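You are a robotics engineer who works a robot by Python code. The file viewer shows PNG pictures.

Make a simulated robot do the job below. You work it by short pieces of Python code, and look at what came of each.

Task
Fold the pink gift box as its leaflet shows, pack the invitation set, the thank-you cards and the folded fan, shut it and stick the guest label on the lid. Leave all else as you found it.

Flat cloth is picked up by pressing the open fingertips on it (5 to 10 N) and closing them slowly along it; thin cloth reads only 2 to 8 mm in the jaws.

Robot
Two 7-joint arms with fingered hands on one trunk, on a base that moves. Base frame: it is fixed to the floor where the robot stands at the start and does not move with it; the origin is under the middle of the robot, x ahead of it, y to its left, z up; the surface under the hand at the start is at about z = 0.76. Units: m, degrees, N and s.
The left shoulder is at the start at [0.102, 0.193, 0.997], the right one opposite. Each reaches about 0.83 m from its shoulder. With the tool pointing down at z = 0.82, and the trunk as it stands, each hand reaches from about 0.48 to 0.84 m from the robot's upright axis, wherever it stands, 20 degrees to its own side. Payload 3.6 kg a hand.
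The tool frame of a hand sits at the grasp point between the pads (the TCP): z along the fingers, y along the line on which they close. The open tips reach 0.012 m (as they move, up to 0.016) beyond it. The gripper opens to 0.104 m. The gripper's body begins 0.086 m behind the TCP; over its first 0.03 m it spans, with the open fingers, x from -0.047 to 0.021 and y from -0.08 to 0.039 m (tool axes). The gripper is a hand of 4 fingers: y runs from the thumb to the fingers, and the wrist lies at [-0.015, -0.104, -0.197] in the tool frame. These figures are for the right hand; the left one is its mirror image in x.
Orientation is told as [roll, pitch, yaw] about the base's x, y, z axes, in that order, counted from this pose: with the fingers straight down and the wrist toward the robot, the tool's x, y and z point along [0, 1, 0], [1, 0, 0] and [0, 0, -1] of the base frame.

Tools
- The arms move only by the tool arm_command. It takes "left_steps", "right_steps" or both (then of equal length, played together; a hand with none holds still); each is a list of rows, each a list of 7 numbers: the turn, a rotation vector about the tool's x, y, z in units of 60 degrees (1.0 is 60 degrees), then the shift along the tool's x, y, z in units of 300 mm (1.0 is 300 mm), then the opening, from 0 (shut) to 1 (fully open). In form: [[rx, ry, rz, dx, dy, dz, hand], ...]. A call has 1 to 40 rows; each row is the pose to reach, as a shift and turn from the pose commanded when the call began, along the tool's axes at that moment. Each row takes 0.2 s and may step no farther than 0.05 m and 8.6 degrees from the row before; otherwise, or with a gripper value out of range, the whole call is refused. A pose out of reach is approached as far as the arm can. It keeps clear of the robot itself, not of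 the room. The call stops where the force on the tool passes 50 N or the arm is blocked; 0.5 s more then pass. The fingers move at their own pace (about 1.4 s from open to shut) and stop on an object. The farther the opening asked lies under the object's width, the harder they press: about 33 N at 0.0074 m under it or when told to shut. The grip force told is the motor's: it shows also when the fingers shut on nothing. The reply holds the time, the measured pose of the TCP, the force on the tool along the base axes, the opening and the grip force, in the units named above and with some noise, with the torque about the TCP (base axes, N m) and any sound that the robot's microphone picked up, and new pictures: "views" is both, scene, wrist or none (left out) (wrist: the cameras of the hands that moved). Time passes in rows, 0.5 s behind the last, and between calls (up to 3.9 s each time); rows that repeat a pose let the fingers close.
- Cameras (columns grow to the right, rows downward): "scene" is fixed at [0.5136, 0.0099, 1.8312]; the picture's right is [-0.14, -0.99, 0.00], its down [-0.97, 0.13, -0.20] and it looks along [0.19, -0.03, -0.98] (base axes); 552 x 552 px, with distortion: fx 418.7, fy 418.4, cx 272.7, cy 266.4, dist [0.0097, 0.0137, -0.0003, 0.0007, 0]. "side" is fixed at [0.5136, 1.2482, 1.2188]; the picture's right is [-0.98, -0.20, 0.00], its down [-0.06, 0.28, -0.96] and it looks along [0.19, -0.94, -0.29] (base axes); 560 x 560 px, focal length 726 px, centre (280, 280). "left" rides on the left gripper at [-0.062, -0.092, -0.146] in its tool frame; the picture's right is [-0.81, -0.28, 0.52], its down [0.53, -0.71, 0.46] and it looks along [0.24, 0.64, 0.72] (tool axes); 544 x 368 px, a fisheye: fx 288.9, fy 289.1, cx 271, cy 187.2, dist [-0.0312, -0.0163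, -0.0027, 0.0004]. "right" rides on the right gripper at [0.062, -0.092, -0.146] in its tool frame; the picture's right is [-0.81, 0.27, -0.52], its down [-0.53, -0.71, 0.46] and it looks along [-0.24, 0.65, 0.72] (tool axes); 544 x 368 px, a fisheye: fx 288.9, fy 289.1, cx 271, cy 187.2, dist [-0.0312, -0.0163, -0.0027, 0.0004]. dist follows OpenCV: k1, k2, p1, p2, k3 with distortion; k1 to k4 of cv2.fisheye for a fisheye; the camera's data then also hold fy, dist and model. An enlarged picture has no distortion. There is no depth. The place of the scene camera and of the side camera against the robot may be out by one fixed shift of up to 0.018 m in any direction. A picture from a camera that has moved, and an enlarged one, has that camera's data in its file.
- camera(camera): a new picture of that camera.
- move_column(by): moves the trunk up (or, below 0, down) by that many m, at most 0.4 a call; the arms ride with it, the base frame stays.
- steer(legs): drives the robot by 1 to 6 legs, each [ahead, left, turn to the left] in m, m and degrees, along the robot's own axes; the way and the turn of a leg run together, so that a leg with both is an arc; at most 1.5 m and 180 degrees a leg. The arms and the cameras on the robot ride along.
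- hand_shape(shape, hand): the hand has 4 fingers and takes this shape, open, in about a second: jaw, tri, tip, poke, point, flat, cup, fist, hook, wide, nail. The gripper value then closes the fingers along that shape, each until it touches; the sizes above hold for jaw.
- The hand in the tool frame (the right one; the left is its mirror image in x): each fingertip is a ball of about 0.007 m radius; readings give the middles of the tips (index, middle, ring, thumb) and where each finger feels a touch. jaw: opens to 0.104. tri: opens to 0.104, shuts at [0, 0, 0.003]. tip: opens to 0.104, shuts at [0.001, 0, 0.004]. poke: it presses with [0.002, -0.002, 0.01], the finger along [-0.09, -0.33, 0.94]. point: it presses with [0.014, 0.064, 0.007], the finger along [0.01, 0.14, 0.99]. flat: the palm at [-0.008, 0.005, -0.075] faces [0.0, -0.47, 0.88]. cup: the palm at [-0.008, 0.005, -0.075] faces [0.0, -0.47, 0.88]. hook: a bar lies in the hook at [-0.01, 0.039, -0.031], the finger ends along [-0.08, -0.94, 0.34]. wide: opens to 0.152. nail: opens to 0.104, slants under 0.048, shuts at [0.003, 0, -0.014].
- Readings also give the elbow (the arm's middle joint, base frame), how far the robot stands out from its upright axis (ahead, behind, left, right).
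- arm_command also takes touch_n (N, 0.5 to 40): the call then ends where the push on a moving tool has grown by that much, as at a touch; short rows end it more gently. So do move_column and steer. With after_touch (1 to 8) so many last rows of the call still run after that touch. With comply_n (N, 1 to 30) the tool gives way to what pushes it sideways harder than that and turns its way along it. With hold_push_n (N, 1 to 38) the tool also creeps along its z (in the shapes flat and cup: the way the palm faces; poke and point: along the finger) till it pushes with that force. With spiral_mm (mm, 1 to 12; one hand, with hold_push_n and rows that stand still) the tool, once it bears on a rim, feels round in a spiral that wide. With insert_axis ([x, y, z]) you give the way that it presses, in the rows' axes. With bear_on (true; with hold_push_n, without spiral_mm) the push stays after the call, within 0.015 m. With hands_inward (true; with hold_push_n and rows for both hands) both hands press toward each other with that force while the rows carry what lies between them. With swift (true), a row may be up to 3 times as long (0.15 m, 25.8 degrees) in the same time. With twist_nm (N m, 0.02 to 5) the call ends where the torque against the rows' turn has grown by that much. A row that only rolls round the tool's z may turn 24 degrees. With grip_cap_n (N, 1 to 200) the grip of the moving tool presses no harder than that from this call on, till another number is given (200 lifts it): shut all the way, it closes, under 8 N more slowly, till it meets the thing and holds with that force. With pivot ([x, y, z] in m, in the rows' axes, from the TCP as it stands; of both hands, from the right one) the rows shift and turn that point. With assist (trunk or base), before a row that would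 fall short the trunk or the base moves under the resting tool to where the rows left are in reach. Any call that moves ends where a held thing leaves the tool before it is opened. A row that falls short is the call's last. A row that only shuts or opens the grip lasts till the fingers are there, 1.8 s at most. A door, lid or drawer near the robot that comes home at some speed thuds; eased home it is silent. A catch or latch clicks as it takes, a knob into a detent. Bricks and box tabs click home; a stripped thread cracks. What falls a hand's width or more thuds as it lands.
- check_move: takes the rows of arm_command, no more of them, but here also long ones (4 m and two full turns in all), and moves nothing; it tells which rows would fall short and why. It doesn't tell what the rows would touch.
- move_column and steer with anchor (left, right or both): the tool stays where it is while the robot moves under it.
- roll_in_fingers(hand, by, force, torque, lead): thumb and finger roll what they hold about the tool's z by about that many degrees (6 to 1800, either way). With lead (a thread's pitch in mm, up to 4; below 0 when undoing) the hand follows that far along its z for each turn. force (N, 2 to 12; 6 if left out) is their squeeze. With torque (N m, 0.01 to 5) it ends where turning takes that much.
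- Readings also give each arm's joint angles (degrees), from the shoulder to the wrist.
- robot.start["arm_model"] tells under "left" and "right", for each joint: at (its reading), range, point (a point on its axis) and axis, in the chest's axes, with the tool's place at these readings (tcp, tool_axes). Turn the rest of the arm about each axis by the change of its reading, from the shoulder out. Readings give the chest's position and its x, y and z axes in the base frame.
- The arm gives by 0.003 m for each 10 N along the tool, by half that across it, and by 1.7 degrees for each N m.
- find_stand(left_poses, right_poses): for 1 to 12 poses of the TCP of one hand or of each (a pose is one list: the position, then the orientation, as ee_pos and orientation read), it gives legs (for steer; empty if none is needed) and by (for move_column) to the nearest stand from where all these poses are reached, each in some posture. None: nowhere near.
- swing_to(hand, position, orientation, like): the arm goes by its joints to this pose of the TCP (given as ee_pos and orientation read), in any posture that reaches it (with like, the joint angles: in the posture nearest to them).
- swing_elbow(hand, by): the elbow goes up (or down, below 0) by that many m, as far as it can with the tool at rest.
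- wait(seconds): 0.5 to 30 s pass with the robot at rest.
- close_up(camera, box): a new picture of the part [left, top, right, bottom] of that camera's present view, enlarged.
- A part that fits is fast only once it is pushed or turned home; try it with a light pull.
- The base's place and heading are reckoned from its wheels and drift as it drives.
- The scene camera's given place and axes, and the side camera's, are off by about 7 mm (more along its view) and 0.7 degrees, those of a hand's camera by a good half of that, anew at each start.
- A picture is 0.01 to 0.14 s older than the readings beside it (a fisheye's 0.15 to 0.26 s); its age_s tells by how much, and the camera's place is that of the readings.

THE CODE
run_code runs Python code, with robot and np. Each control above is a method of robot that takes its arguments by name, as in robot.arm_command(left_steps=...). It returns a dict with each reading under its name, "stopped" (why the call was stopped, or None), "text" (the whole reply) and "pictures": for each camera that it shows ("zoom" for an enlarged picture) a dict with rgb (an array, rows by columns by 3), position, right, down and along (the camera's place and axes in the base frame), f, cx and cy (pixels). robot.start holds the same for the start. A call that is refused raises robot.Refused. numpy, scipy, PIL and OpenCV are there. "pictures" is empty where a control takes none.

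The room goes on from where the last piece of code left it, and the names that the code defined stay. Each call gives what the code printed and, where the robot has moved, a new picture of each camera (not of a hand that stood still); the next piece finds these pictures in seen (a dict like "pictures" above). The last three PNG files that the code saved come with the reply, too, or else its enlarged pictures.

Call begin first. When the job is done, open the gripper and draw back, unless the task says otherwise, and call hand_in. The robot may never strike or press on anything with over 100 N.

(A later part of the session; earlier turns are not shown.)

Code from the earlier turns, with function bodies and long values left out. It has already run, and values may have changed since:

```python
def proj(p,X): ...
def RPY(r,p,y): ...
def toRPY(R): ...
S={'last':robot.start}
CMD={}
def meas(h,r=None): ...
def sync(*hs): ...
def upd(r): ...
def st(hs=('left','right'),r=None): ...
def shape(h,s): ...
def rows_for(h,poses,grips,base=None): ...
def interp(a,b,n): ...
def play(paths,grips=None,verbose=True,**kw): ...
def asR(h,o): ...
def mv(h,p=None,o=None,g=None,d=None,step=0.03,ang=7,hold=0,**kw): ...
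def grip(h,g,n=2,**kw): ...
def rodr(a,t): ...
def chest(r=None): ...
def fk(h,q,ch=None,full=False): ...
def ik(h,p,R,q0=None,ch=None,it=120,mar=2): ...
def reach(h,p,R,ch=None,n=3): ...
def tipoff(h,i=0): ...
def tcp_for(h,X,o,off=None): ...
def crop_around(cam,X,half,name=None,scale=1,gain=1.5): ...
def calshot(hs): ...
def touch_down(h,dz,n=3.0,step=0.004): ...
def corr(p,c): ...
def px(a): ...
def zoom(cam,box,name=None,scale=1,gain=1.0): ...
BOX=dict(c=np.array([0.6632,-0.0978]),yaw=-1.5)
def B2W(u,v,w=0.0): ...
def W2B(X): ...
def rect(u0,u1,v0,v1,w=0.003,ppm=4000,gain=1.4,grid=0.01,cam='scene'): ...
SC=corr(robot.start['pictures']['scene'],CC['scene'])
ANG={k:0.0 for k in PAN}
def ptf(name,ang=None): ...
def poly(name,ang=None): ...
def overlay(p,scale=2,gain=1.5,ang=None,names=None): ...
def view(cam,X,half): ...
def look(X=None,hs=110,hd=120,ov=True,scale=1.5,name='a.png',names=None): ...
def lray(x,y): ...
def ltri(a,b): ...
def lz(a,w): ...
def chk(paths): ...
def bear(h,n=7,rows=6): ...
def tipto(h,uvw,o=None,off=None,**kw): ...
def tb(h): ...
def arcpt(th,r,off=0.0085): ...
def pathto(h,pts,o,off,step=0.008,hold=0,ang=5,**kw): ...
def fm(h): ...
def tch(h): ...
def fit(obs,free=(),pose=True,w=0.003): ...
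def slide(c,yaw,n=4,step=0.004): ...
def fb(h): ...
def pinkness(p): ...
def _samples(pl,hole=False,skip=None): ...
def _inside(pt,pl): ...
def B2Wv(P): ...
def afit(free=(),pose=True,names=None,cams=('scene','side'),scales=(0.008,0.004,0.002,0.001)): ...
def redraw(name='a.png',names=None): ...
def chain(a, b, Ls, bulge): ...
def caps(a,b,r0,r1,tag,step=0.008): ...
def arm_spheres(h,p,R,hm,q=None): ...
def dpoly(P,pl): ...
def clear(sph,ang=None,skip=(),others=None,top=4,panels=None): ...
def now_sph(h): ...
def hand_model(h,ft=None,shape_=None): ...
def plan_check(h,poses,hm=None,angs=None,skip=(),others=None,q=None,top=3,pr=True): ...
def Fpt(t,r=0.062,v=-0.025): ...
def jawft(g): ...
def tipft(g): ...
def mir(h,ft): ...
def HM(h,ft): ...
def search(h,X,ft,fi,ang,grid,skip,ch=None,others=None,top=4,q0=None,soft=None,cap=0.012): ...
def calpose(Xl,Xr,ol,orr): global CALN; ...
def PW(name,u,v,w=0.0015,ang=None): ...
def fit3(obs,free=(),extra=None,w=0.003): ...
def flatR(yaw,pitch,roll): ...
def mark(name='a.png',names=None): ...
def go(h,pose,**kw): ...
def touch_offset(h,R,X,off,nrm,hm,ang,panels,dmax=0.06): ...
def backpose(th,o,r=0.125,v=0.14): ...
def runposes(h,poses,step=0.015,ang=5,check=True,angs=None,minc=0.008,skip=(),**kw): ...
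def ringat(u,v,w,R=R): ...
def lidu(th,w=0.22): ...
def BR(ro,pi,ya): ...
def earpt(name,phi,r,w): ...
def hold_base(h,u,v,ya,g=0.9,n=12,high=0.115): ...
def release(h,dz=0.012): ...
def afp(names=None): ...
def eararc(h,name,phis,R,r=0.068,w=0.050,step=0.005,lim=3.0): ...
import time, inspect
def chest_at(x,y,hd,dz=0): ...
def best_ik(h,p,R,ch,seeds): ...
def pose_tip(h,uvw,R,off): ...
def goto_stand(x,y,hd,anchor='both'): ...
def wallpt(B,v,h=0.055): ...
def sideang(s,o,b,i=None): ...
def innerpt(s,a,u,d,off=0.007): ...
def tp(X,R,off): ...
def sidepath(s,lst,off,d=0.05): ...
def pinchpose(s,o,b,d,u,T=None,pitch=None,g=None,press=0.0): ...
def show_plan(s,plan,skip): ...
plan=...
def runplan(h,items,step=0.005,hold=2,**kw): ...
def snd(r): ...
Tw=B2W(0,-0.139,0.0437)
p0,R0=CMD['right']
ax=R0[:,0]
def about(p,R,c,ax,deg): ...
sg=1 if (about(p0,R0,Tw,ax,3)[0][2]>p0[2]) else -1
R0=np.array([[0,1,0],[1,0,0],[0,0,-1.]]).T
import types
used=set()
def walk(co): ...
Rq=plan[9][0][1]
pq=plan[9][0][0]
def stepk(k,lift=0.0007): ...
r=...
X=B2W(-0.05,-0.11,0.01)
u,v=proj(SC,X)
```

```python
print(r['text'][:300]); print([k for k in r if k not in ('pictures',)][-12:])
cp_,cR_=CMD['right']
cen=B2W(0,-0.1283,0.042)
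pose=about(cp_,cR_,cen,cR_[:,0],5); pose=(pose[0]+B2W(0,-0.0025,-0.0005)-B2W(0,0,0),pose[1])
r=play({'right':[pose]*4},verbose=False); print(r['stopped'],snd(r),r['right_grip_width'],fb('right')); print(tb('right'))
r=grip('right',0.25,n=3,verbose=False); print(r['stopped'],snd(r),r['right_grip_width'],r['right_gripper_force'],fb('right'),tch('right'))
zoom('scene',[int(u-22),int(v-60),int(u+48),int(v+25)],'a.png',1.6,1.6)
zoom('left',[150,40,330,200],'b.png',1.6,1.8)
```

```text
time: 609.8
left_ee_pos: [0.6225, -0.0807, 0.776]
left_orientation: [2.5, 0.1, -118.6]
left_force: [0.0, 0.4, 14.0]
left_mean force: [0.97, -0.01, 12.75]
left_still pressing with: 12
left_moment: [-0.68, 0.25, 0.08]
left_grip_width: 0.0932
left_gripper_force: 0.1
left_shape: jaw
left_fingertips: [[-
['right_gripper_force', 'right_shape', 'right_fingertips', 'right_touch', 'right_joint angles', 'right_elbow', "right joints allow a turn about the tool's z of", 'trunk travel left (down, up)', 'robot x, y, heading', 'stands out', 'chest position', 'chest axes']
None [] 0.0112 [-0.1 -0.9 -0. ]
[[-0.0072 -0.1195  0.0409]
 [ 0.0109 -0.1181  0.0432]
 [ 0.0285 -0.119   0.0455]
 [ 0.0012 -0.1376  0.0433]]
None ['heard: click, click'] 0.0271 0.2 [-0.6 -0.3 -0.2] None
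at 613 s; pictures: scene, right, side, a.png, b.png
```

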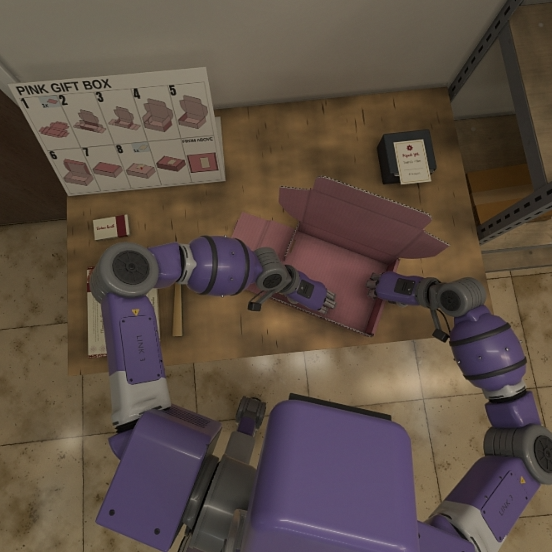

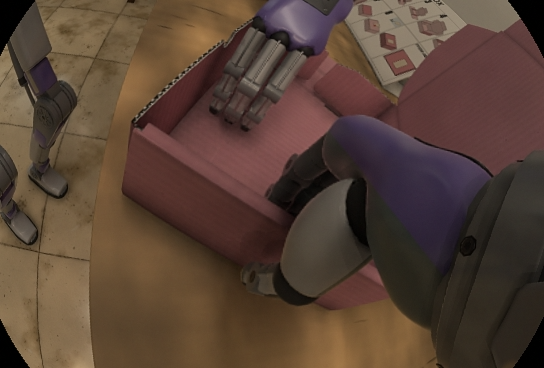

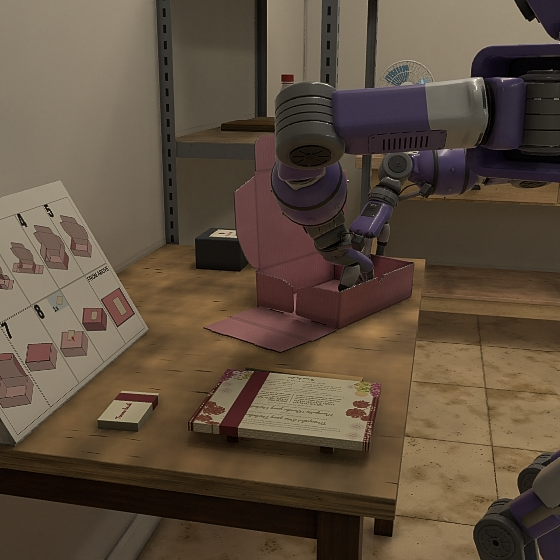

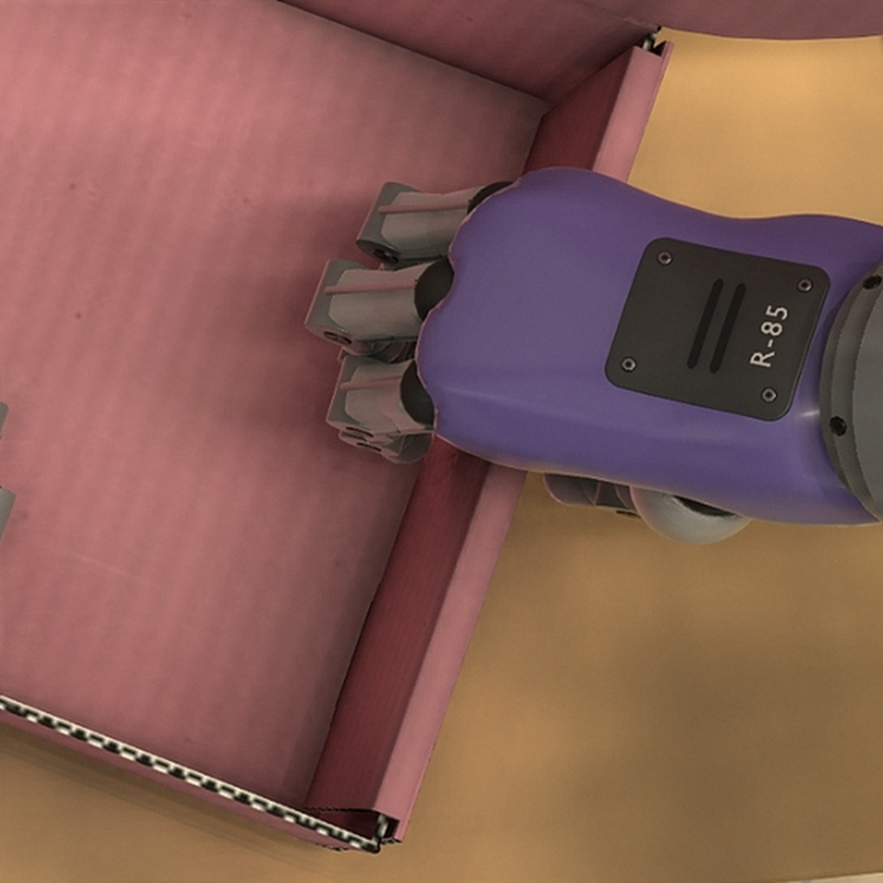

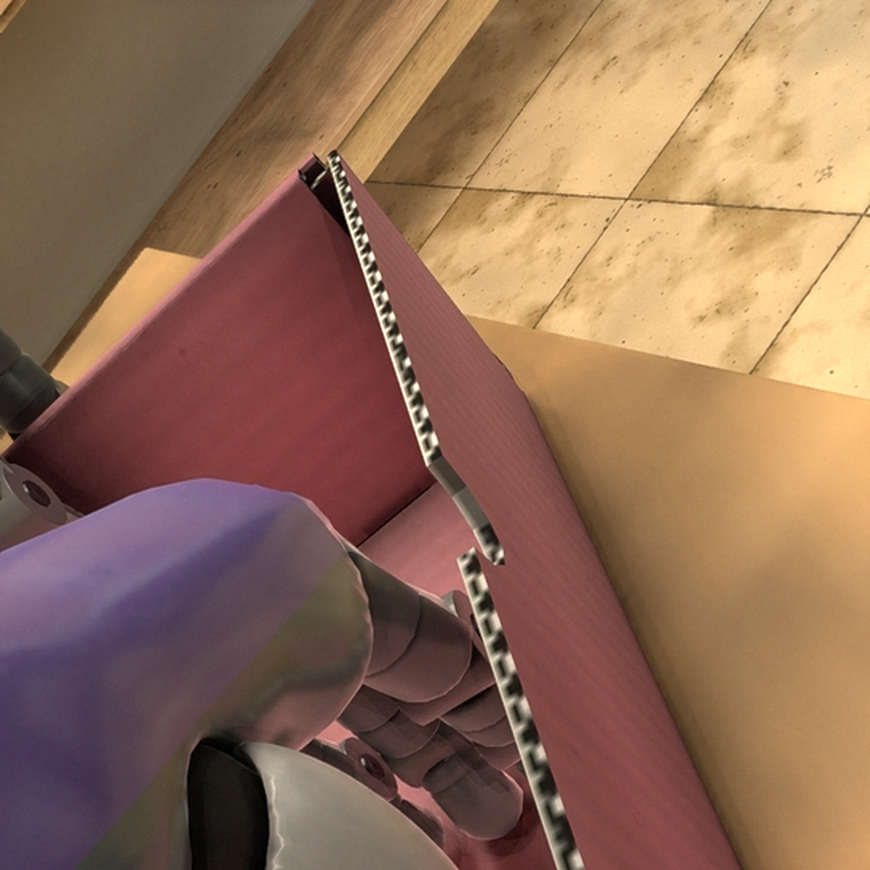

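```python
release('left')
ANG['F']=87
runposes('left',[(B2W(-0.05,0.045,0.035),BR(0,0,-90)),(B2W(-0.05,0.045,0.14),BR(0,0,-90)),(B2W(-0.15,0.2,0.19),BR(0,0,-60))],minc=-0.002)
st()
look(); mark()
```

```text
left min clearance (0.012, 'middle2', 'base', 0, 22)
left p [0.627  0.0966 0.9477] o [0.3, 0.2, -89.0] F [0.8, 0.1, 0.9] M [-0.02, -0.01, 0.0] w 0.0931 gf 0.2 q [-23.1, 90.3, 48.8, 134.6, 99.9, -52.5, -20.6]
right p [ 0.6022 -0.2632  0.8042] o [-0.2, 0.9, 61.0] F [-1.2, 1.0, 0.1] M [-0.02, 0.02, 0.02] w 0.0275 gf 0.0 q [83.2, 40.1, -64.4, 85.9, 92.6, -66.1, -55.4]
   >> left joints allow a turn about the tool's z of: [190.0, -20.0]
at 618 s; pictures: scene, left, side, a.png
```

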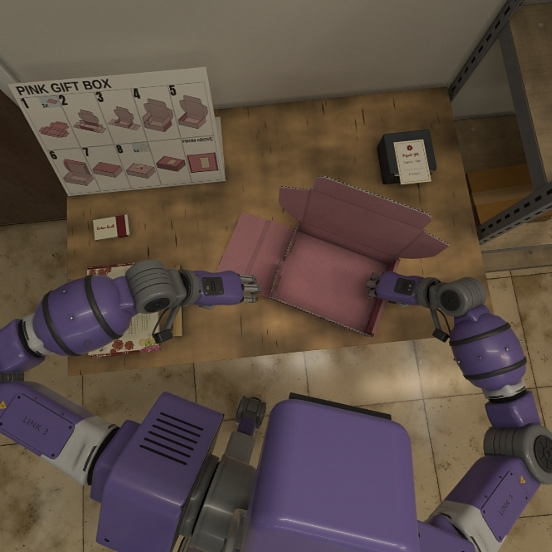

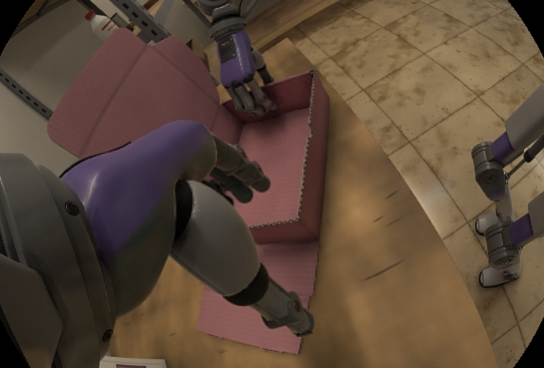

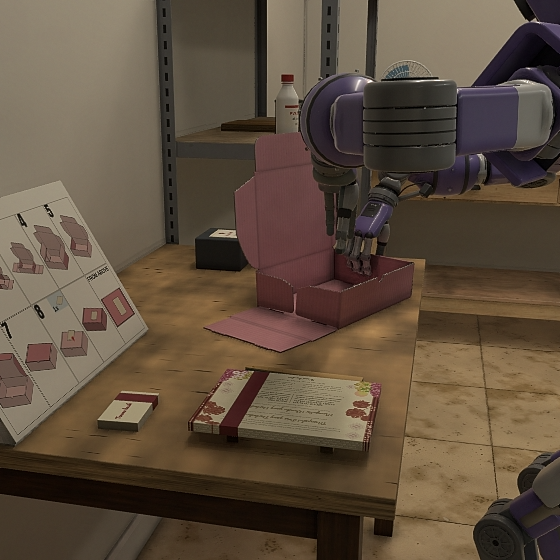

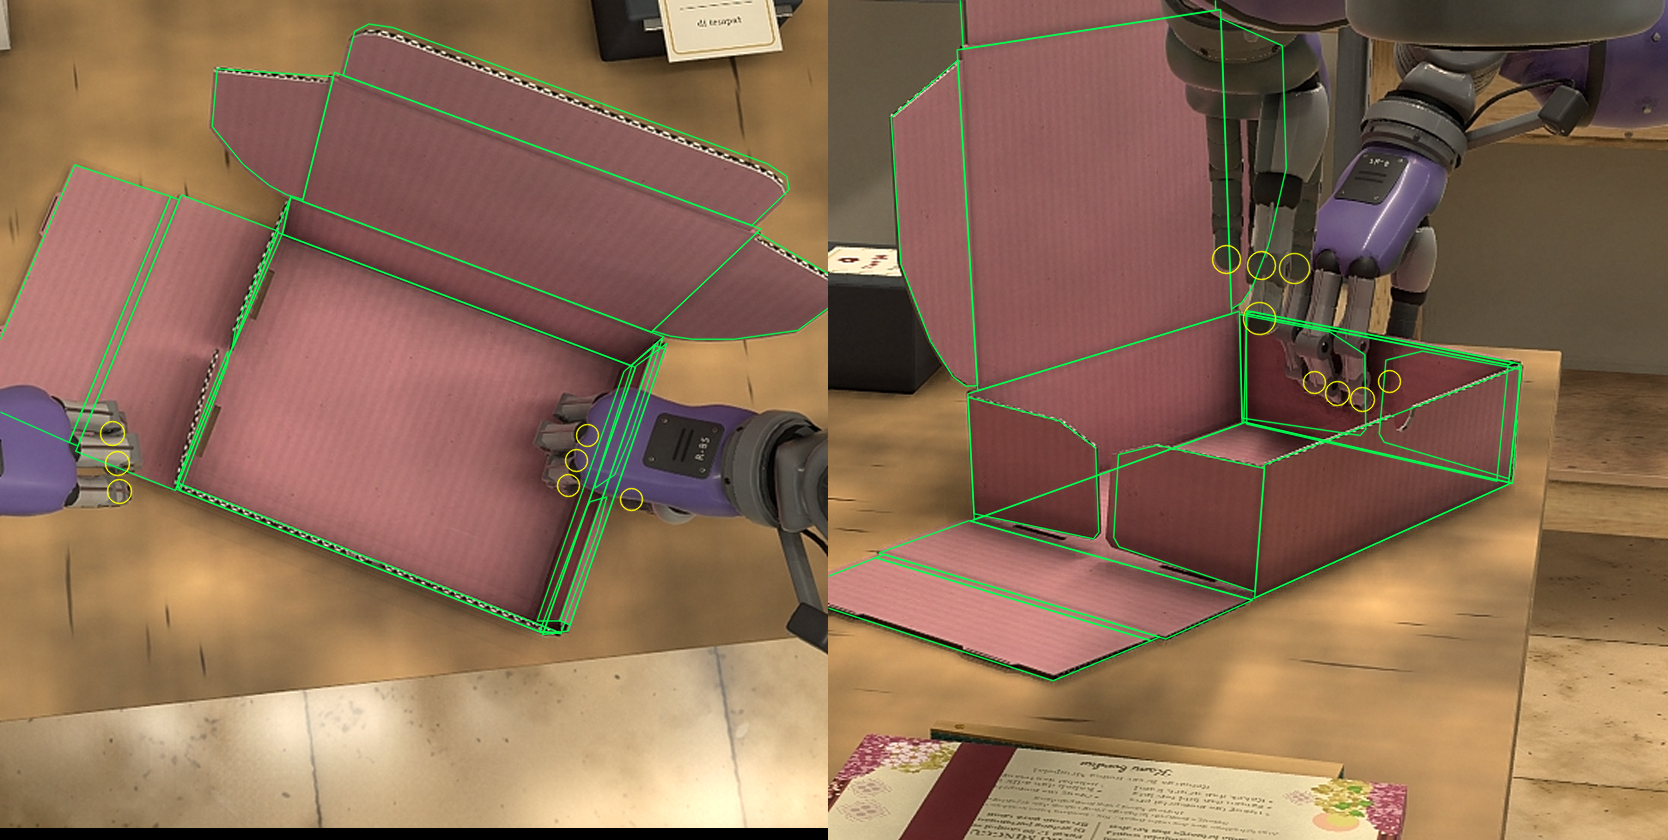

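```python
def swing_sim(h,p,o,like,n=12,pr=True):
    qa=np.array(S['last'][h+'_joint angles']); qb,e=ik(h,np.array(p),RPY(*o),like); print('target q',qb.round(0),e)
    oth=now_sph('left' if h=='right' else 'right'); hm=hand_model(h); w=9
    for t in np.linspace(0,1,n):
        q=qa+(qb-qa)*t; pp,RR=fk(h,q); c=clear(arm_spheres(h,pp,RR,hm,q),None,(),oth,1)[0]; w=min(w,c[0])
        if pr: print(pp.round(3),c)
    return qb,w
qb,w=swing_sim('left',[0.55,0.15,0.98],[0,0,-75],[45,55,-40,115,70,-60,-10])
if w>0.05:
    r=upd(robot.swing_to(hand='left',position=[0.55,0.15,0.98],orientation=[0,0,-75],like=[float(x) for x in qb])); sync('left'); st('left')
```

```text
target q [ 80. 113. -55. 142. 119. -46. -26.] 0.04542614821676601
[0.627 0.097 0.947] (0.1064, 'middle2', 'F')
[0.618 0.091 0.95 ] (0.1075, 'middle2', 'F')
[0.611 0.089 0.953] (0.1101, 'middle2', 'F')
[0.605 0.091 0.956] (0.1126, 'ring2', 'F')
[0.601 0.096 0.958] (0.1158, 'ring2', 'F')
[0.598 0.104 0.961] (0.1201, 'ring2', 'F')
[0.596 0.113 0.965] (0.1259, 'ring2', 'F')
[0.594 0.124 0.968] (0.1332, 'ring2', 'F')
[0.592 0.134 0.972] (0.1418, 'ring2', 'F')
[0.59  0.144 0.976] (0.1511, 'ring2', 'F')
[0.587 0.153 0.979] (0.1602, 'ring2', 'F')
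[0.583 0.158 0.983] (0.1685, 'ring2', 'F')
Traceback (most recent call last):
  File "code119", line 10, in <module>
    r=upd(robot.swing_to(hand='left',position=[0.55,0.15,0.98],orientation=[0,0,-75],like=[float(x) for x in qb])); sync('left'); st('left')
          ~~~~~~~~~~~~~~^^^^^^^^^^^^^^^^^^^^^^^^^^^^^^^^^^^^^^^^^^^^^^^^^^^^^^^^^^^^^^^^^^^^^^^^^^^^^^^^^^^^^^^^^
Refused: it found no way there; nothing moved
at 618 s; pictures: scene, side
```

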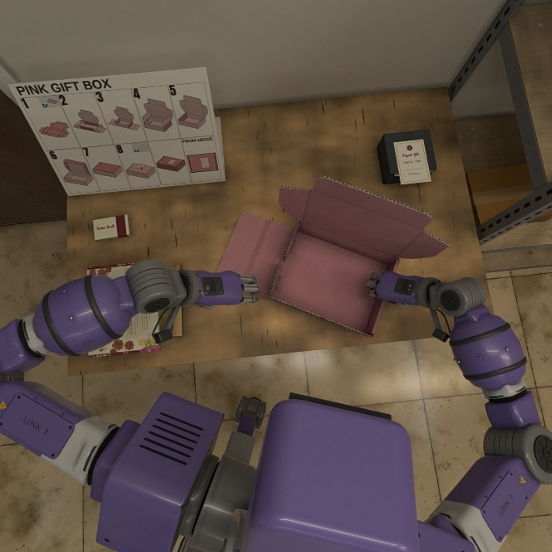

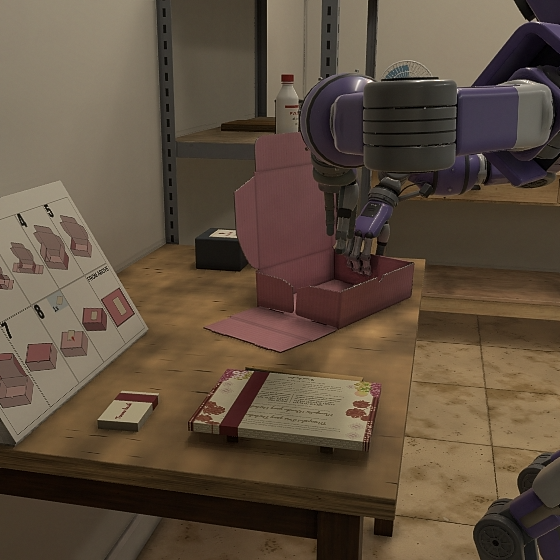

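```python
pt=[0.72,0.12,0.94]; ot=[0,0,-85]
qb,w=swing_sim('left',pt,ot,[70,50,-50,105,80,-65,-30])
print(np.linalg.norm(fk('left',qb)[0]-pt))
if w>0.05 and np.linalg.norm(fk('left',qb)[0]-pt)<0.002:
    r=upd(robot.swing_to(hand='left',position=pt,orientation=ot,like=[float(x) for x in qb])); sync('left'); st('left')
```

```text
target q [ 64.  82. -35. 115. 103. -61. -32.] 0.00011143996927000642
[0.627 0.097 0.947] (0.1064, 'middle2', 'F')
[0.639 0.104 0.947] (0.1077, 'index2', 'F')
[0.649 0.11  0.946] (0.1098, 'index2', 'F')
[0.659 0.115 0.946] (0.1126, 'index2', 'F')
[0.668 0.118 0.945] (0.1157, 'index2', 'F')
[0.677 0.121 0.944] (0.1187, 'index2', 'F')
[0.684 0.123 0.943] (0.1215, 'index2', 'F')
[0.692 0.124 0.942] (0.124, 'index2', 'F')
[0.699 0.124 0.941] (0.1255, 'index2', 'eFL')
[0.706 0.123 0.94 ] (0.1265, 'index2', 'eFL')
[0.713 0.121 0.94 ] (0.1275, 'index2', 'eFL')
[0.72 0.12 0.94] (0.1267, 'ring1', 'wL')
7.185601889905849e-05
left p [0.7204 0.1193 0.9398] o [-0.1, 0.0, -84.8] F [0.1, 0.6, -0.3] M [0.0, 0.01, -0.01] w 0.0931 gf 0.1 q [59.7, 80.6, -30.5, 114.4, 101.8, -62.0, -32.0]
at 622 s; pictures: scene, left, side
```

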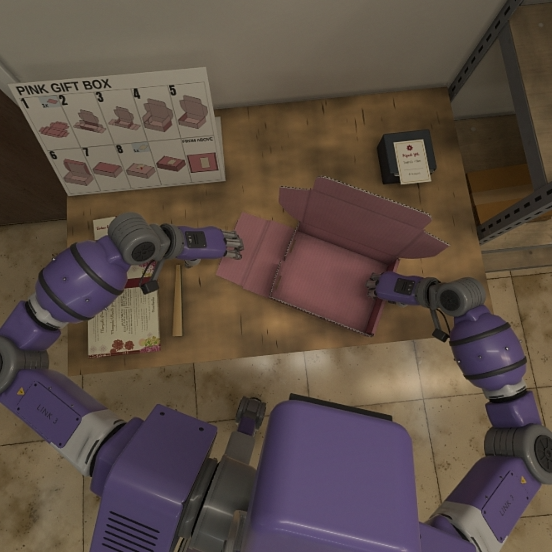

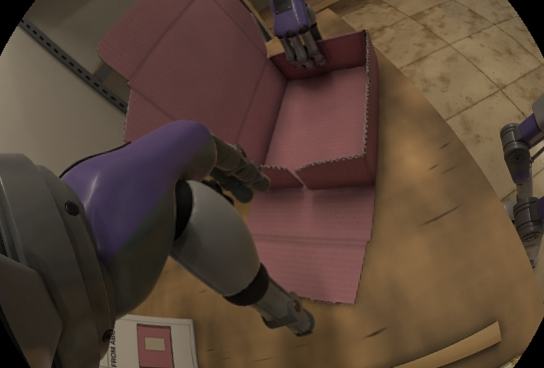

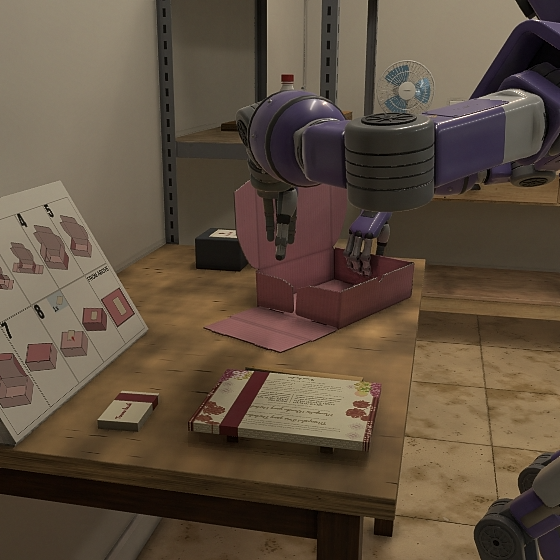

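```python
sync()
mv('right',B2W(0,-0.1283,0.047),BR(0,0,90),step=0.004,verbose=False)
r=grip('right',0.0,n=4,grip_cap_n=18); print(tb('right'))
r=mv('right',d=[0,0,0.012],step=0.003,hold=3)
print(fb('right'),S['last']['right_elbow'],W2B(S['last']['right_elbow']))
look(); mark()
```

```text
right p [ 0.6004 -0.2627  0.8058] o [0.2, 0.1, 61.1] F [-1.0, 0.2, 0.7] M [0.01, -0.05, 0.1] w 0.0044 gf 17.6 q [82.9, 40.3, -64.7, 85.9, 93.6, -65.6, -55.9]
   >> right_touch: [[0.0044, 0.0025, 0.003], [-0.011, 0.0015, 0.0036], [-0.0268, 0.0019, -0.0001], [-0.0005, -0.0076, 0.0037]]
   >> right joints allow a turn about the tool's z of: [200.0, -130.0]
[[-0.0059 -0.1238  0.0436]
 [ 0.0103 -0.1219  0.0425]
 [ 0.026  -0.1215  0.046 ]
 [-0.0011 -0.141   0.0437]]
right p [ 0.6001 -0.2618  0.8172] o [0.2, 0.1, 61.1] F [-0.8, -0.6, -0.9] M [0.01, 0.03, 0.05] w 0.0048 gf 18.0 q [83.7, 41.0, -64.3, 87.4, 93.8, -66.6, -54.5]
   >> right_touch: [[0.0046, 0.0036, 0.0034], [-0.0112, 0.001, 0.0044], [-0.0272, 0.0022, -0.0001], [0.0005, -0.0066, 0.0029]]
   >> right joints allow a turn about the tool's z of: [200.0, -130.0]
[-0.  -0.6 -0.8] [0.2751, -0.3991, 1.0276] [-0.2198 -0.4051  0.2684]
at 626 s; pictures: scene, right, side, a.png
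```

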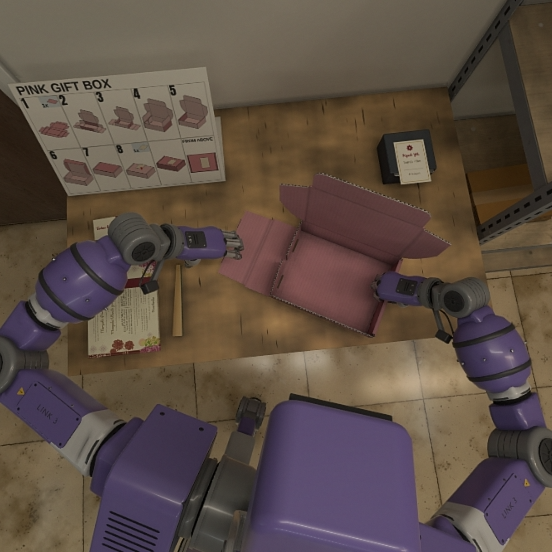

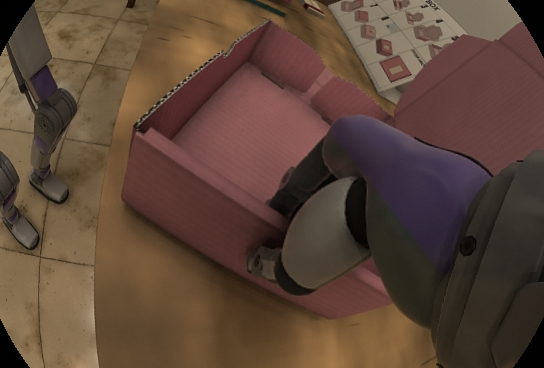

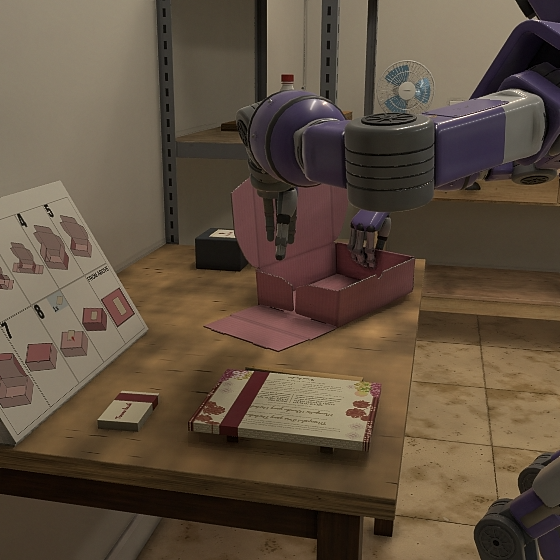

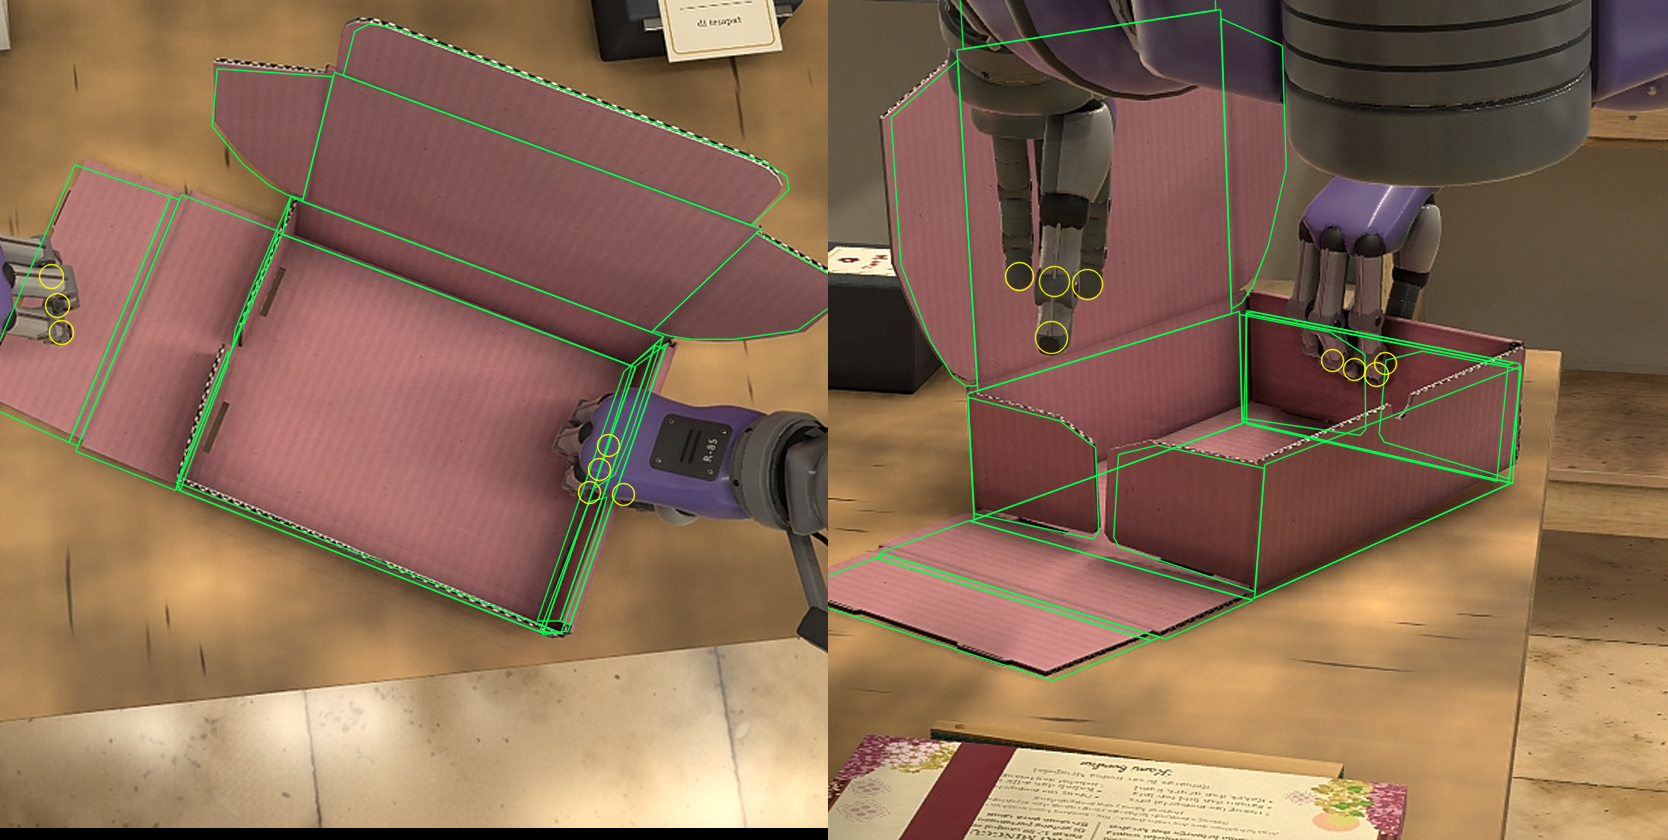

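```python
def goto_stand(x,y,hd,anchor='both',**kw):
    x0,y0,h0=S['last']['robot x, y, heading']
    hm=np.radians((h0+hd)/2); dx,dy=x-x0,y-y0; th=np.radians(hd-h0)/2; k=1 if abs(th)<1e-4 else th/np.sin(th)
    leg=[k*(dx*np.cos(hm)+dy*np.sin(hm)),k*(-dx*np.sin(hm)+dy*np.cos(hm)),hd-h0]
    if anchor: kw['anchor']=anchor
    r=upd(robot.steer(legs=[[float(a) for a in leg]],**kw)); sync(); print(r['stopped'],r['robot x, y, heading'],snd(r)); return r
def rot2(a): a=np.radians(a); return np.array([[np.cos(a),-np.sin(a)],[np.sin(a),np.cos(a)]])
def carry_box(c,yaw):
    x0,y0,h0=S['last']['robot x, y, heading']; rel=rot2(-BOX['yaw'])@(np.array([x0,y0])-BOX['c']); dh=h0-BOX['yaw']
    xy=np.array(c)+rot2(yaw)@rel
    r=goto_stand(xy[0],xy[1],yaw+dh,anchor=None)
    x1,y1,h1=r['robot x, y, heading']; BOX['yaw']=h1-dh; BOX['c']=np.array([x1,y1])-rot2(BOX['yaw'])@rel; print(BOX)
carry_box((0.645,-0.13),-7)
st()
look(); mark()
```

```text
None [0.1339, -0.1051, -5.5] []
{'c': array([ 0.6474, -0.1324]), 'yaw': -6.574999999999999}
left p [0.5945 0.1451 0.9405] o [-0.1, -0.1, -62.3] F [-0.1, 0.7, -0.3] M [0.01, 0.0, 0.05] w 0.0931 gf 0.0 q [59.7, 80.6, -30.4, 114.4, 101.8, -62.0, -32.0]
right p [ 0.6298 -0.2551  0.8171] o [-0.2, 0.1, 83.8] F [-0.6, 0.3, -1.2] M [0.02, 0.01, -0.04] w 0.0047 gf 17.9 q [83.6, 41.1, -64.2, 87.5, 93.8, -66.4, -55.1]
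   >> right_touch: [[0.007, 0.0035, 0.0038], [-0.0102, 0.0008, 0.0031], [-0.0271, 0.0005, -0.0013], [0.0016, -0.007, 0.0027]]
at 628 s; pictures: scene, right, left, side, a.png
```

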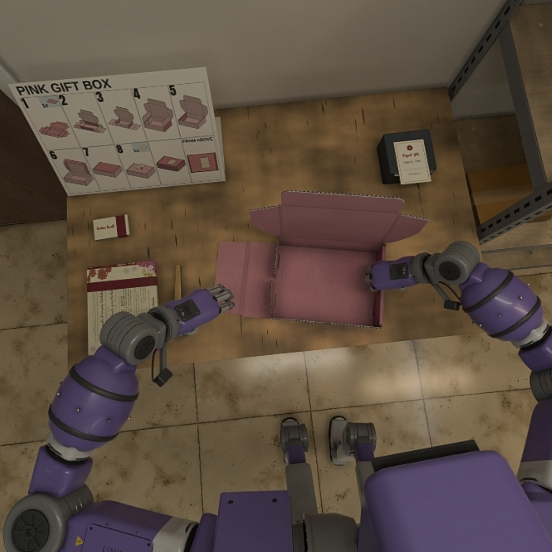

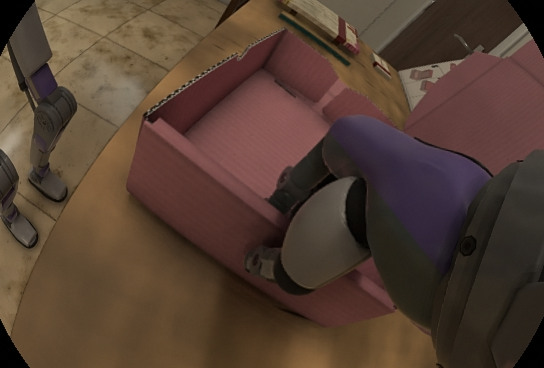

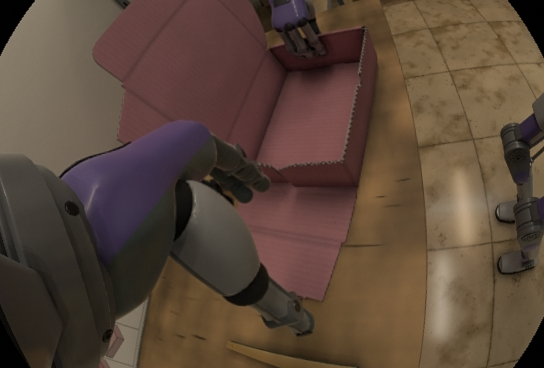

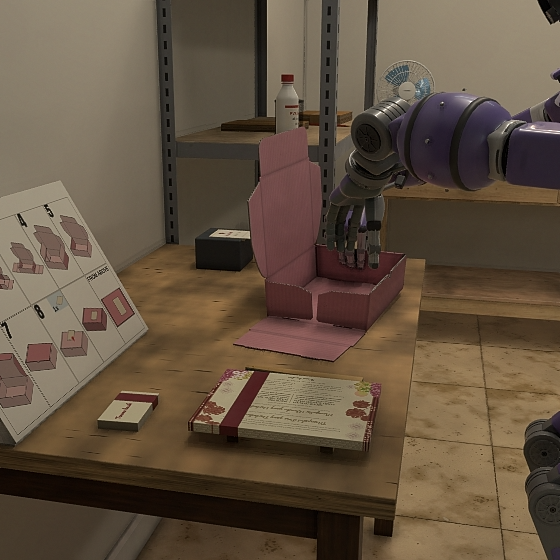

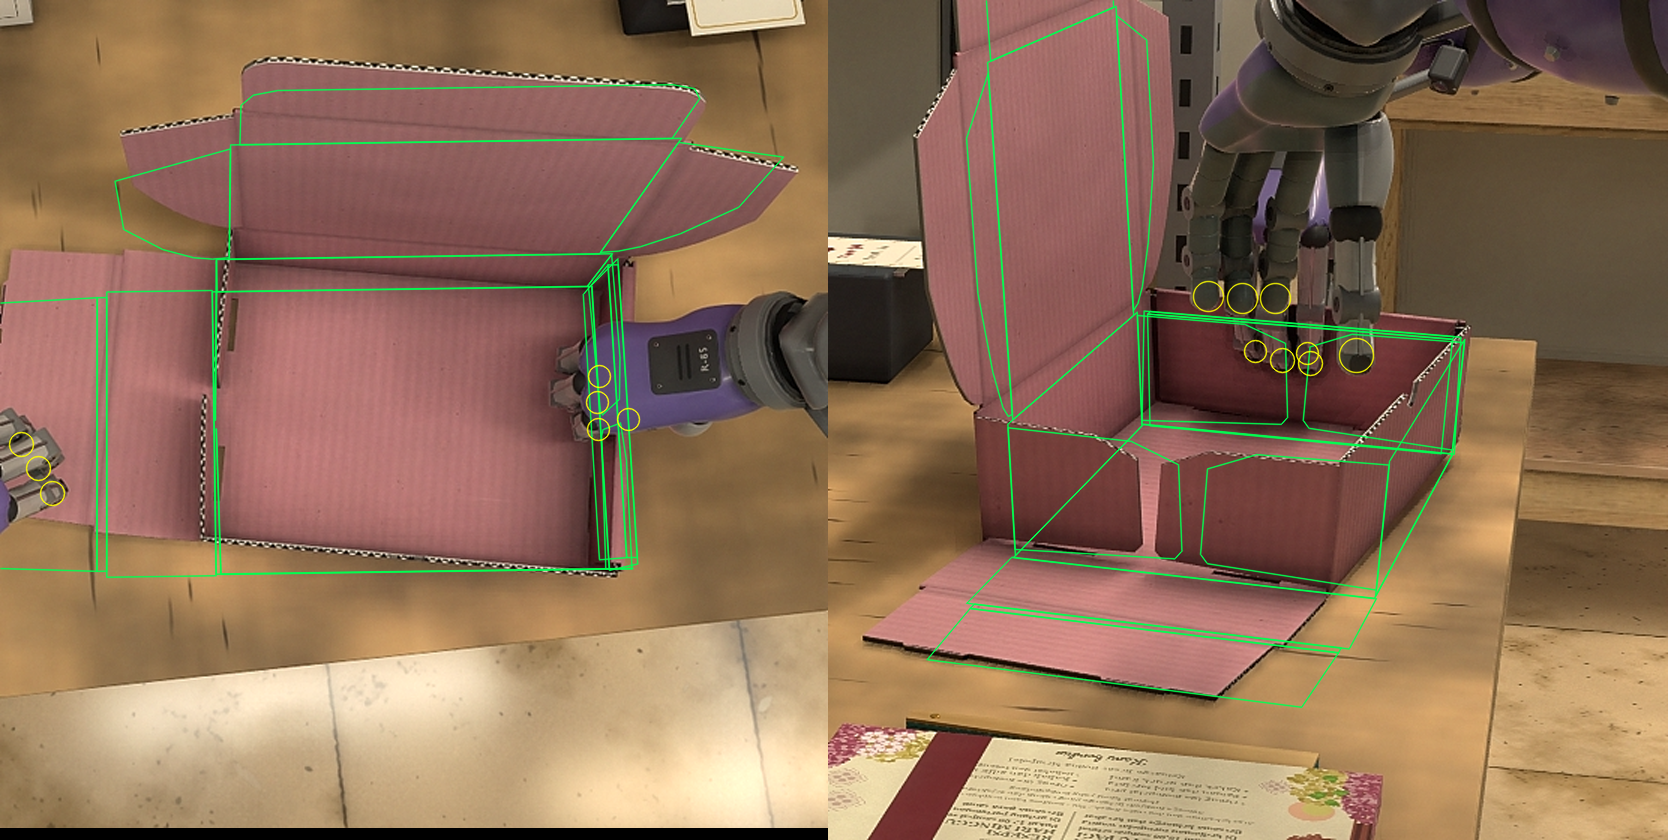

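```python
carry_box((0.612,-0.105),19)
r=mv('right',d=[0,0,-0.016],step=0.003,touch_n=2.5); print(r['stopped'])
r=grip('right',0.45,n=3,grip_cap_n=200)
look(); mark()
```

```text
None [0.1377, -0.298, 20.0] []
{'c': array([ 0.6129, -0.1016]), 'yaw': 18.925}
  [right off by 0.0048 m 0.0 deg]
right p [ 0.6513 -0.2238  0.805 ] o [-0.2, 0.1, 109.2] F [-0.7, 0.0, -0.2] M [0.05, -0.01, -0.1] w 0.0043 gf 18.0 q [82.5, 40.5, -64.3, 86.3, 93.3, -65.7, -56.2]
   >> right_touch: [[0.0029, 0.0027, 0.0034], [-0.0094, 0.0022, 0.003], [-0.027, 0.0004, -0.0011], [-0.0022, -0.0089, 0.0036]]
   >> right joints allow a turn about the tool's z of: [200.0, -130.0]
   >> stopped in row 6 (right hand): the force on the tool changed by as much as was asked; the commanded pose now lies on the row's line, as far along as the tool got
STOPPED stopped in row 6 (right hand): the force on the tool changed by as much as was asked; the commanded pose now lies on the row's line, as far along as the tool got
stopped in row 6 (right hand): the force on the tool changed by as much as was asked; the commanded pose now lies on the row's line, as far along as the tool got
right p [ 0.6512 -0.2238  0.8051] o [-0.2, 0.1, 109.3] F [-0.1, 0.0, -0.1] M [0.0, 0.02, 0.03] w 0.0472 gf 0.1 q [82.5, 40.5, -64.3, 86.4, 93.3, -65.7, -56.2]
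   >> right joints allow a turn about the tool's z of: [200.0, -130.0]
at 634 s; pictures: scene, right, left, side, a.png
```

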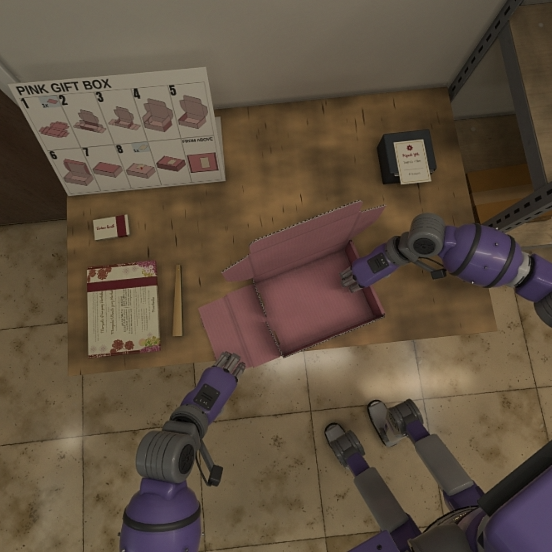

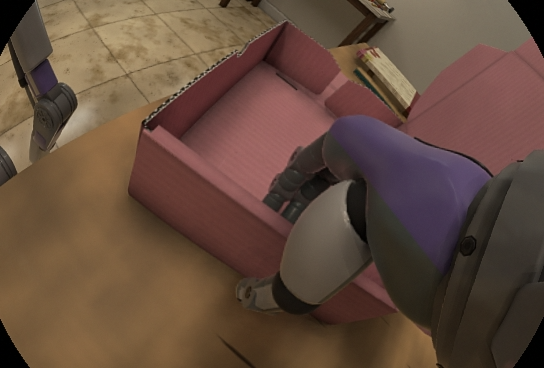

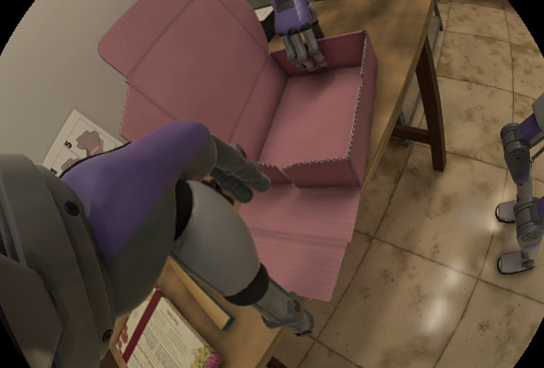

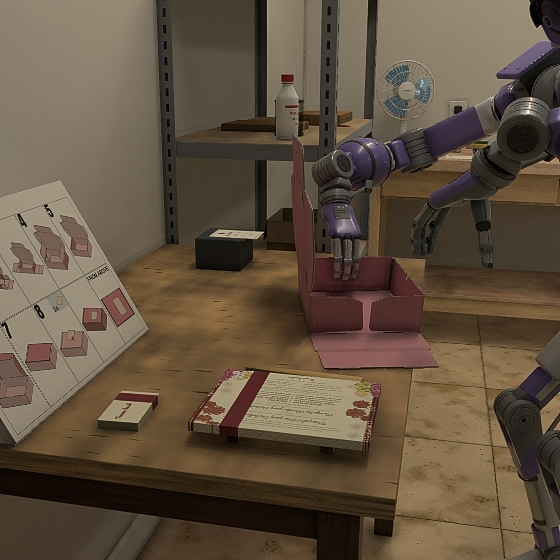

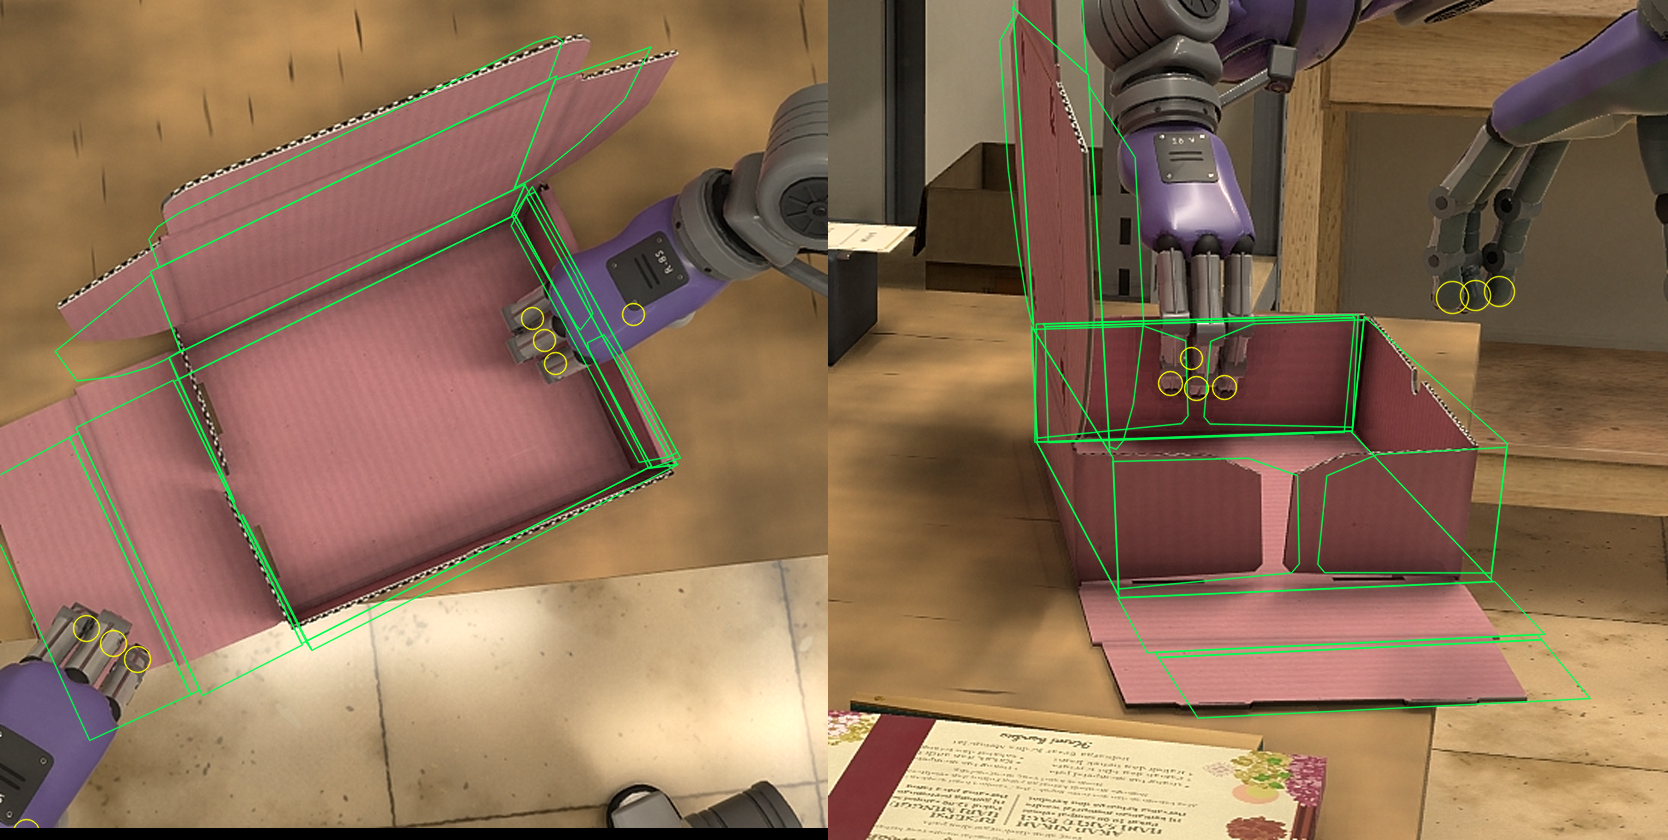

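```python
BOX['yaw']=15; BOX['c']=np.array([0.62,-0.103])
fit([('iL',0.091,0.283,(1124,701)),('iL',-0.091,0.283,(1526,697)),('oL',0.098,0.2047,(1092,641)),('oL',-0.098,0.2047,(1499,636)),('oL',0.098,0.2047,(76,393)),('F',-0.17,0.1283,(294,626)),('F',-0.17,-0.1283,(672,471)),('F',-0.17,0.1283,(1476,445)),('F',-0.17,-0.1283,(1367,316)),('wL',0.331,0.184,(60,305)),('wR',0.331,-0.184,(677,54)),('B',0.17,0.1283,(1076,450))],free=('F','B','lid'))
c=CMD['right']
mv('right',d=[0,0,0.075],step=0.012,verbose=False)
look(B2W(0,0.05,0.05),hs=120); mark()
```

```text
BOX {'c': array([ 0.6211, -0.1028]), 'yaw': 14.360413013462706} {'F': 86.1, 'B': 86.2, 'lid': -0.4} res mm [2.9 1.7 0.8 0.2 3.2 0.9 0.7 1.  1.8 1.1 1.6 0.3]
at 636 s; pictures: scene, right, side, a.png
```

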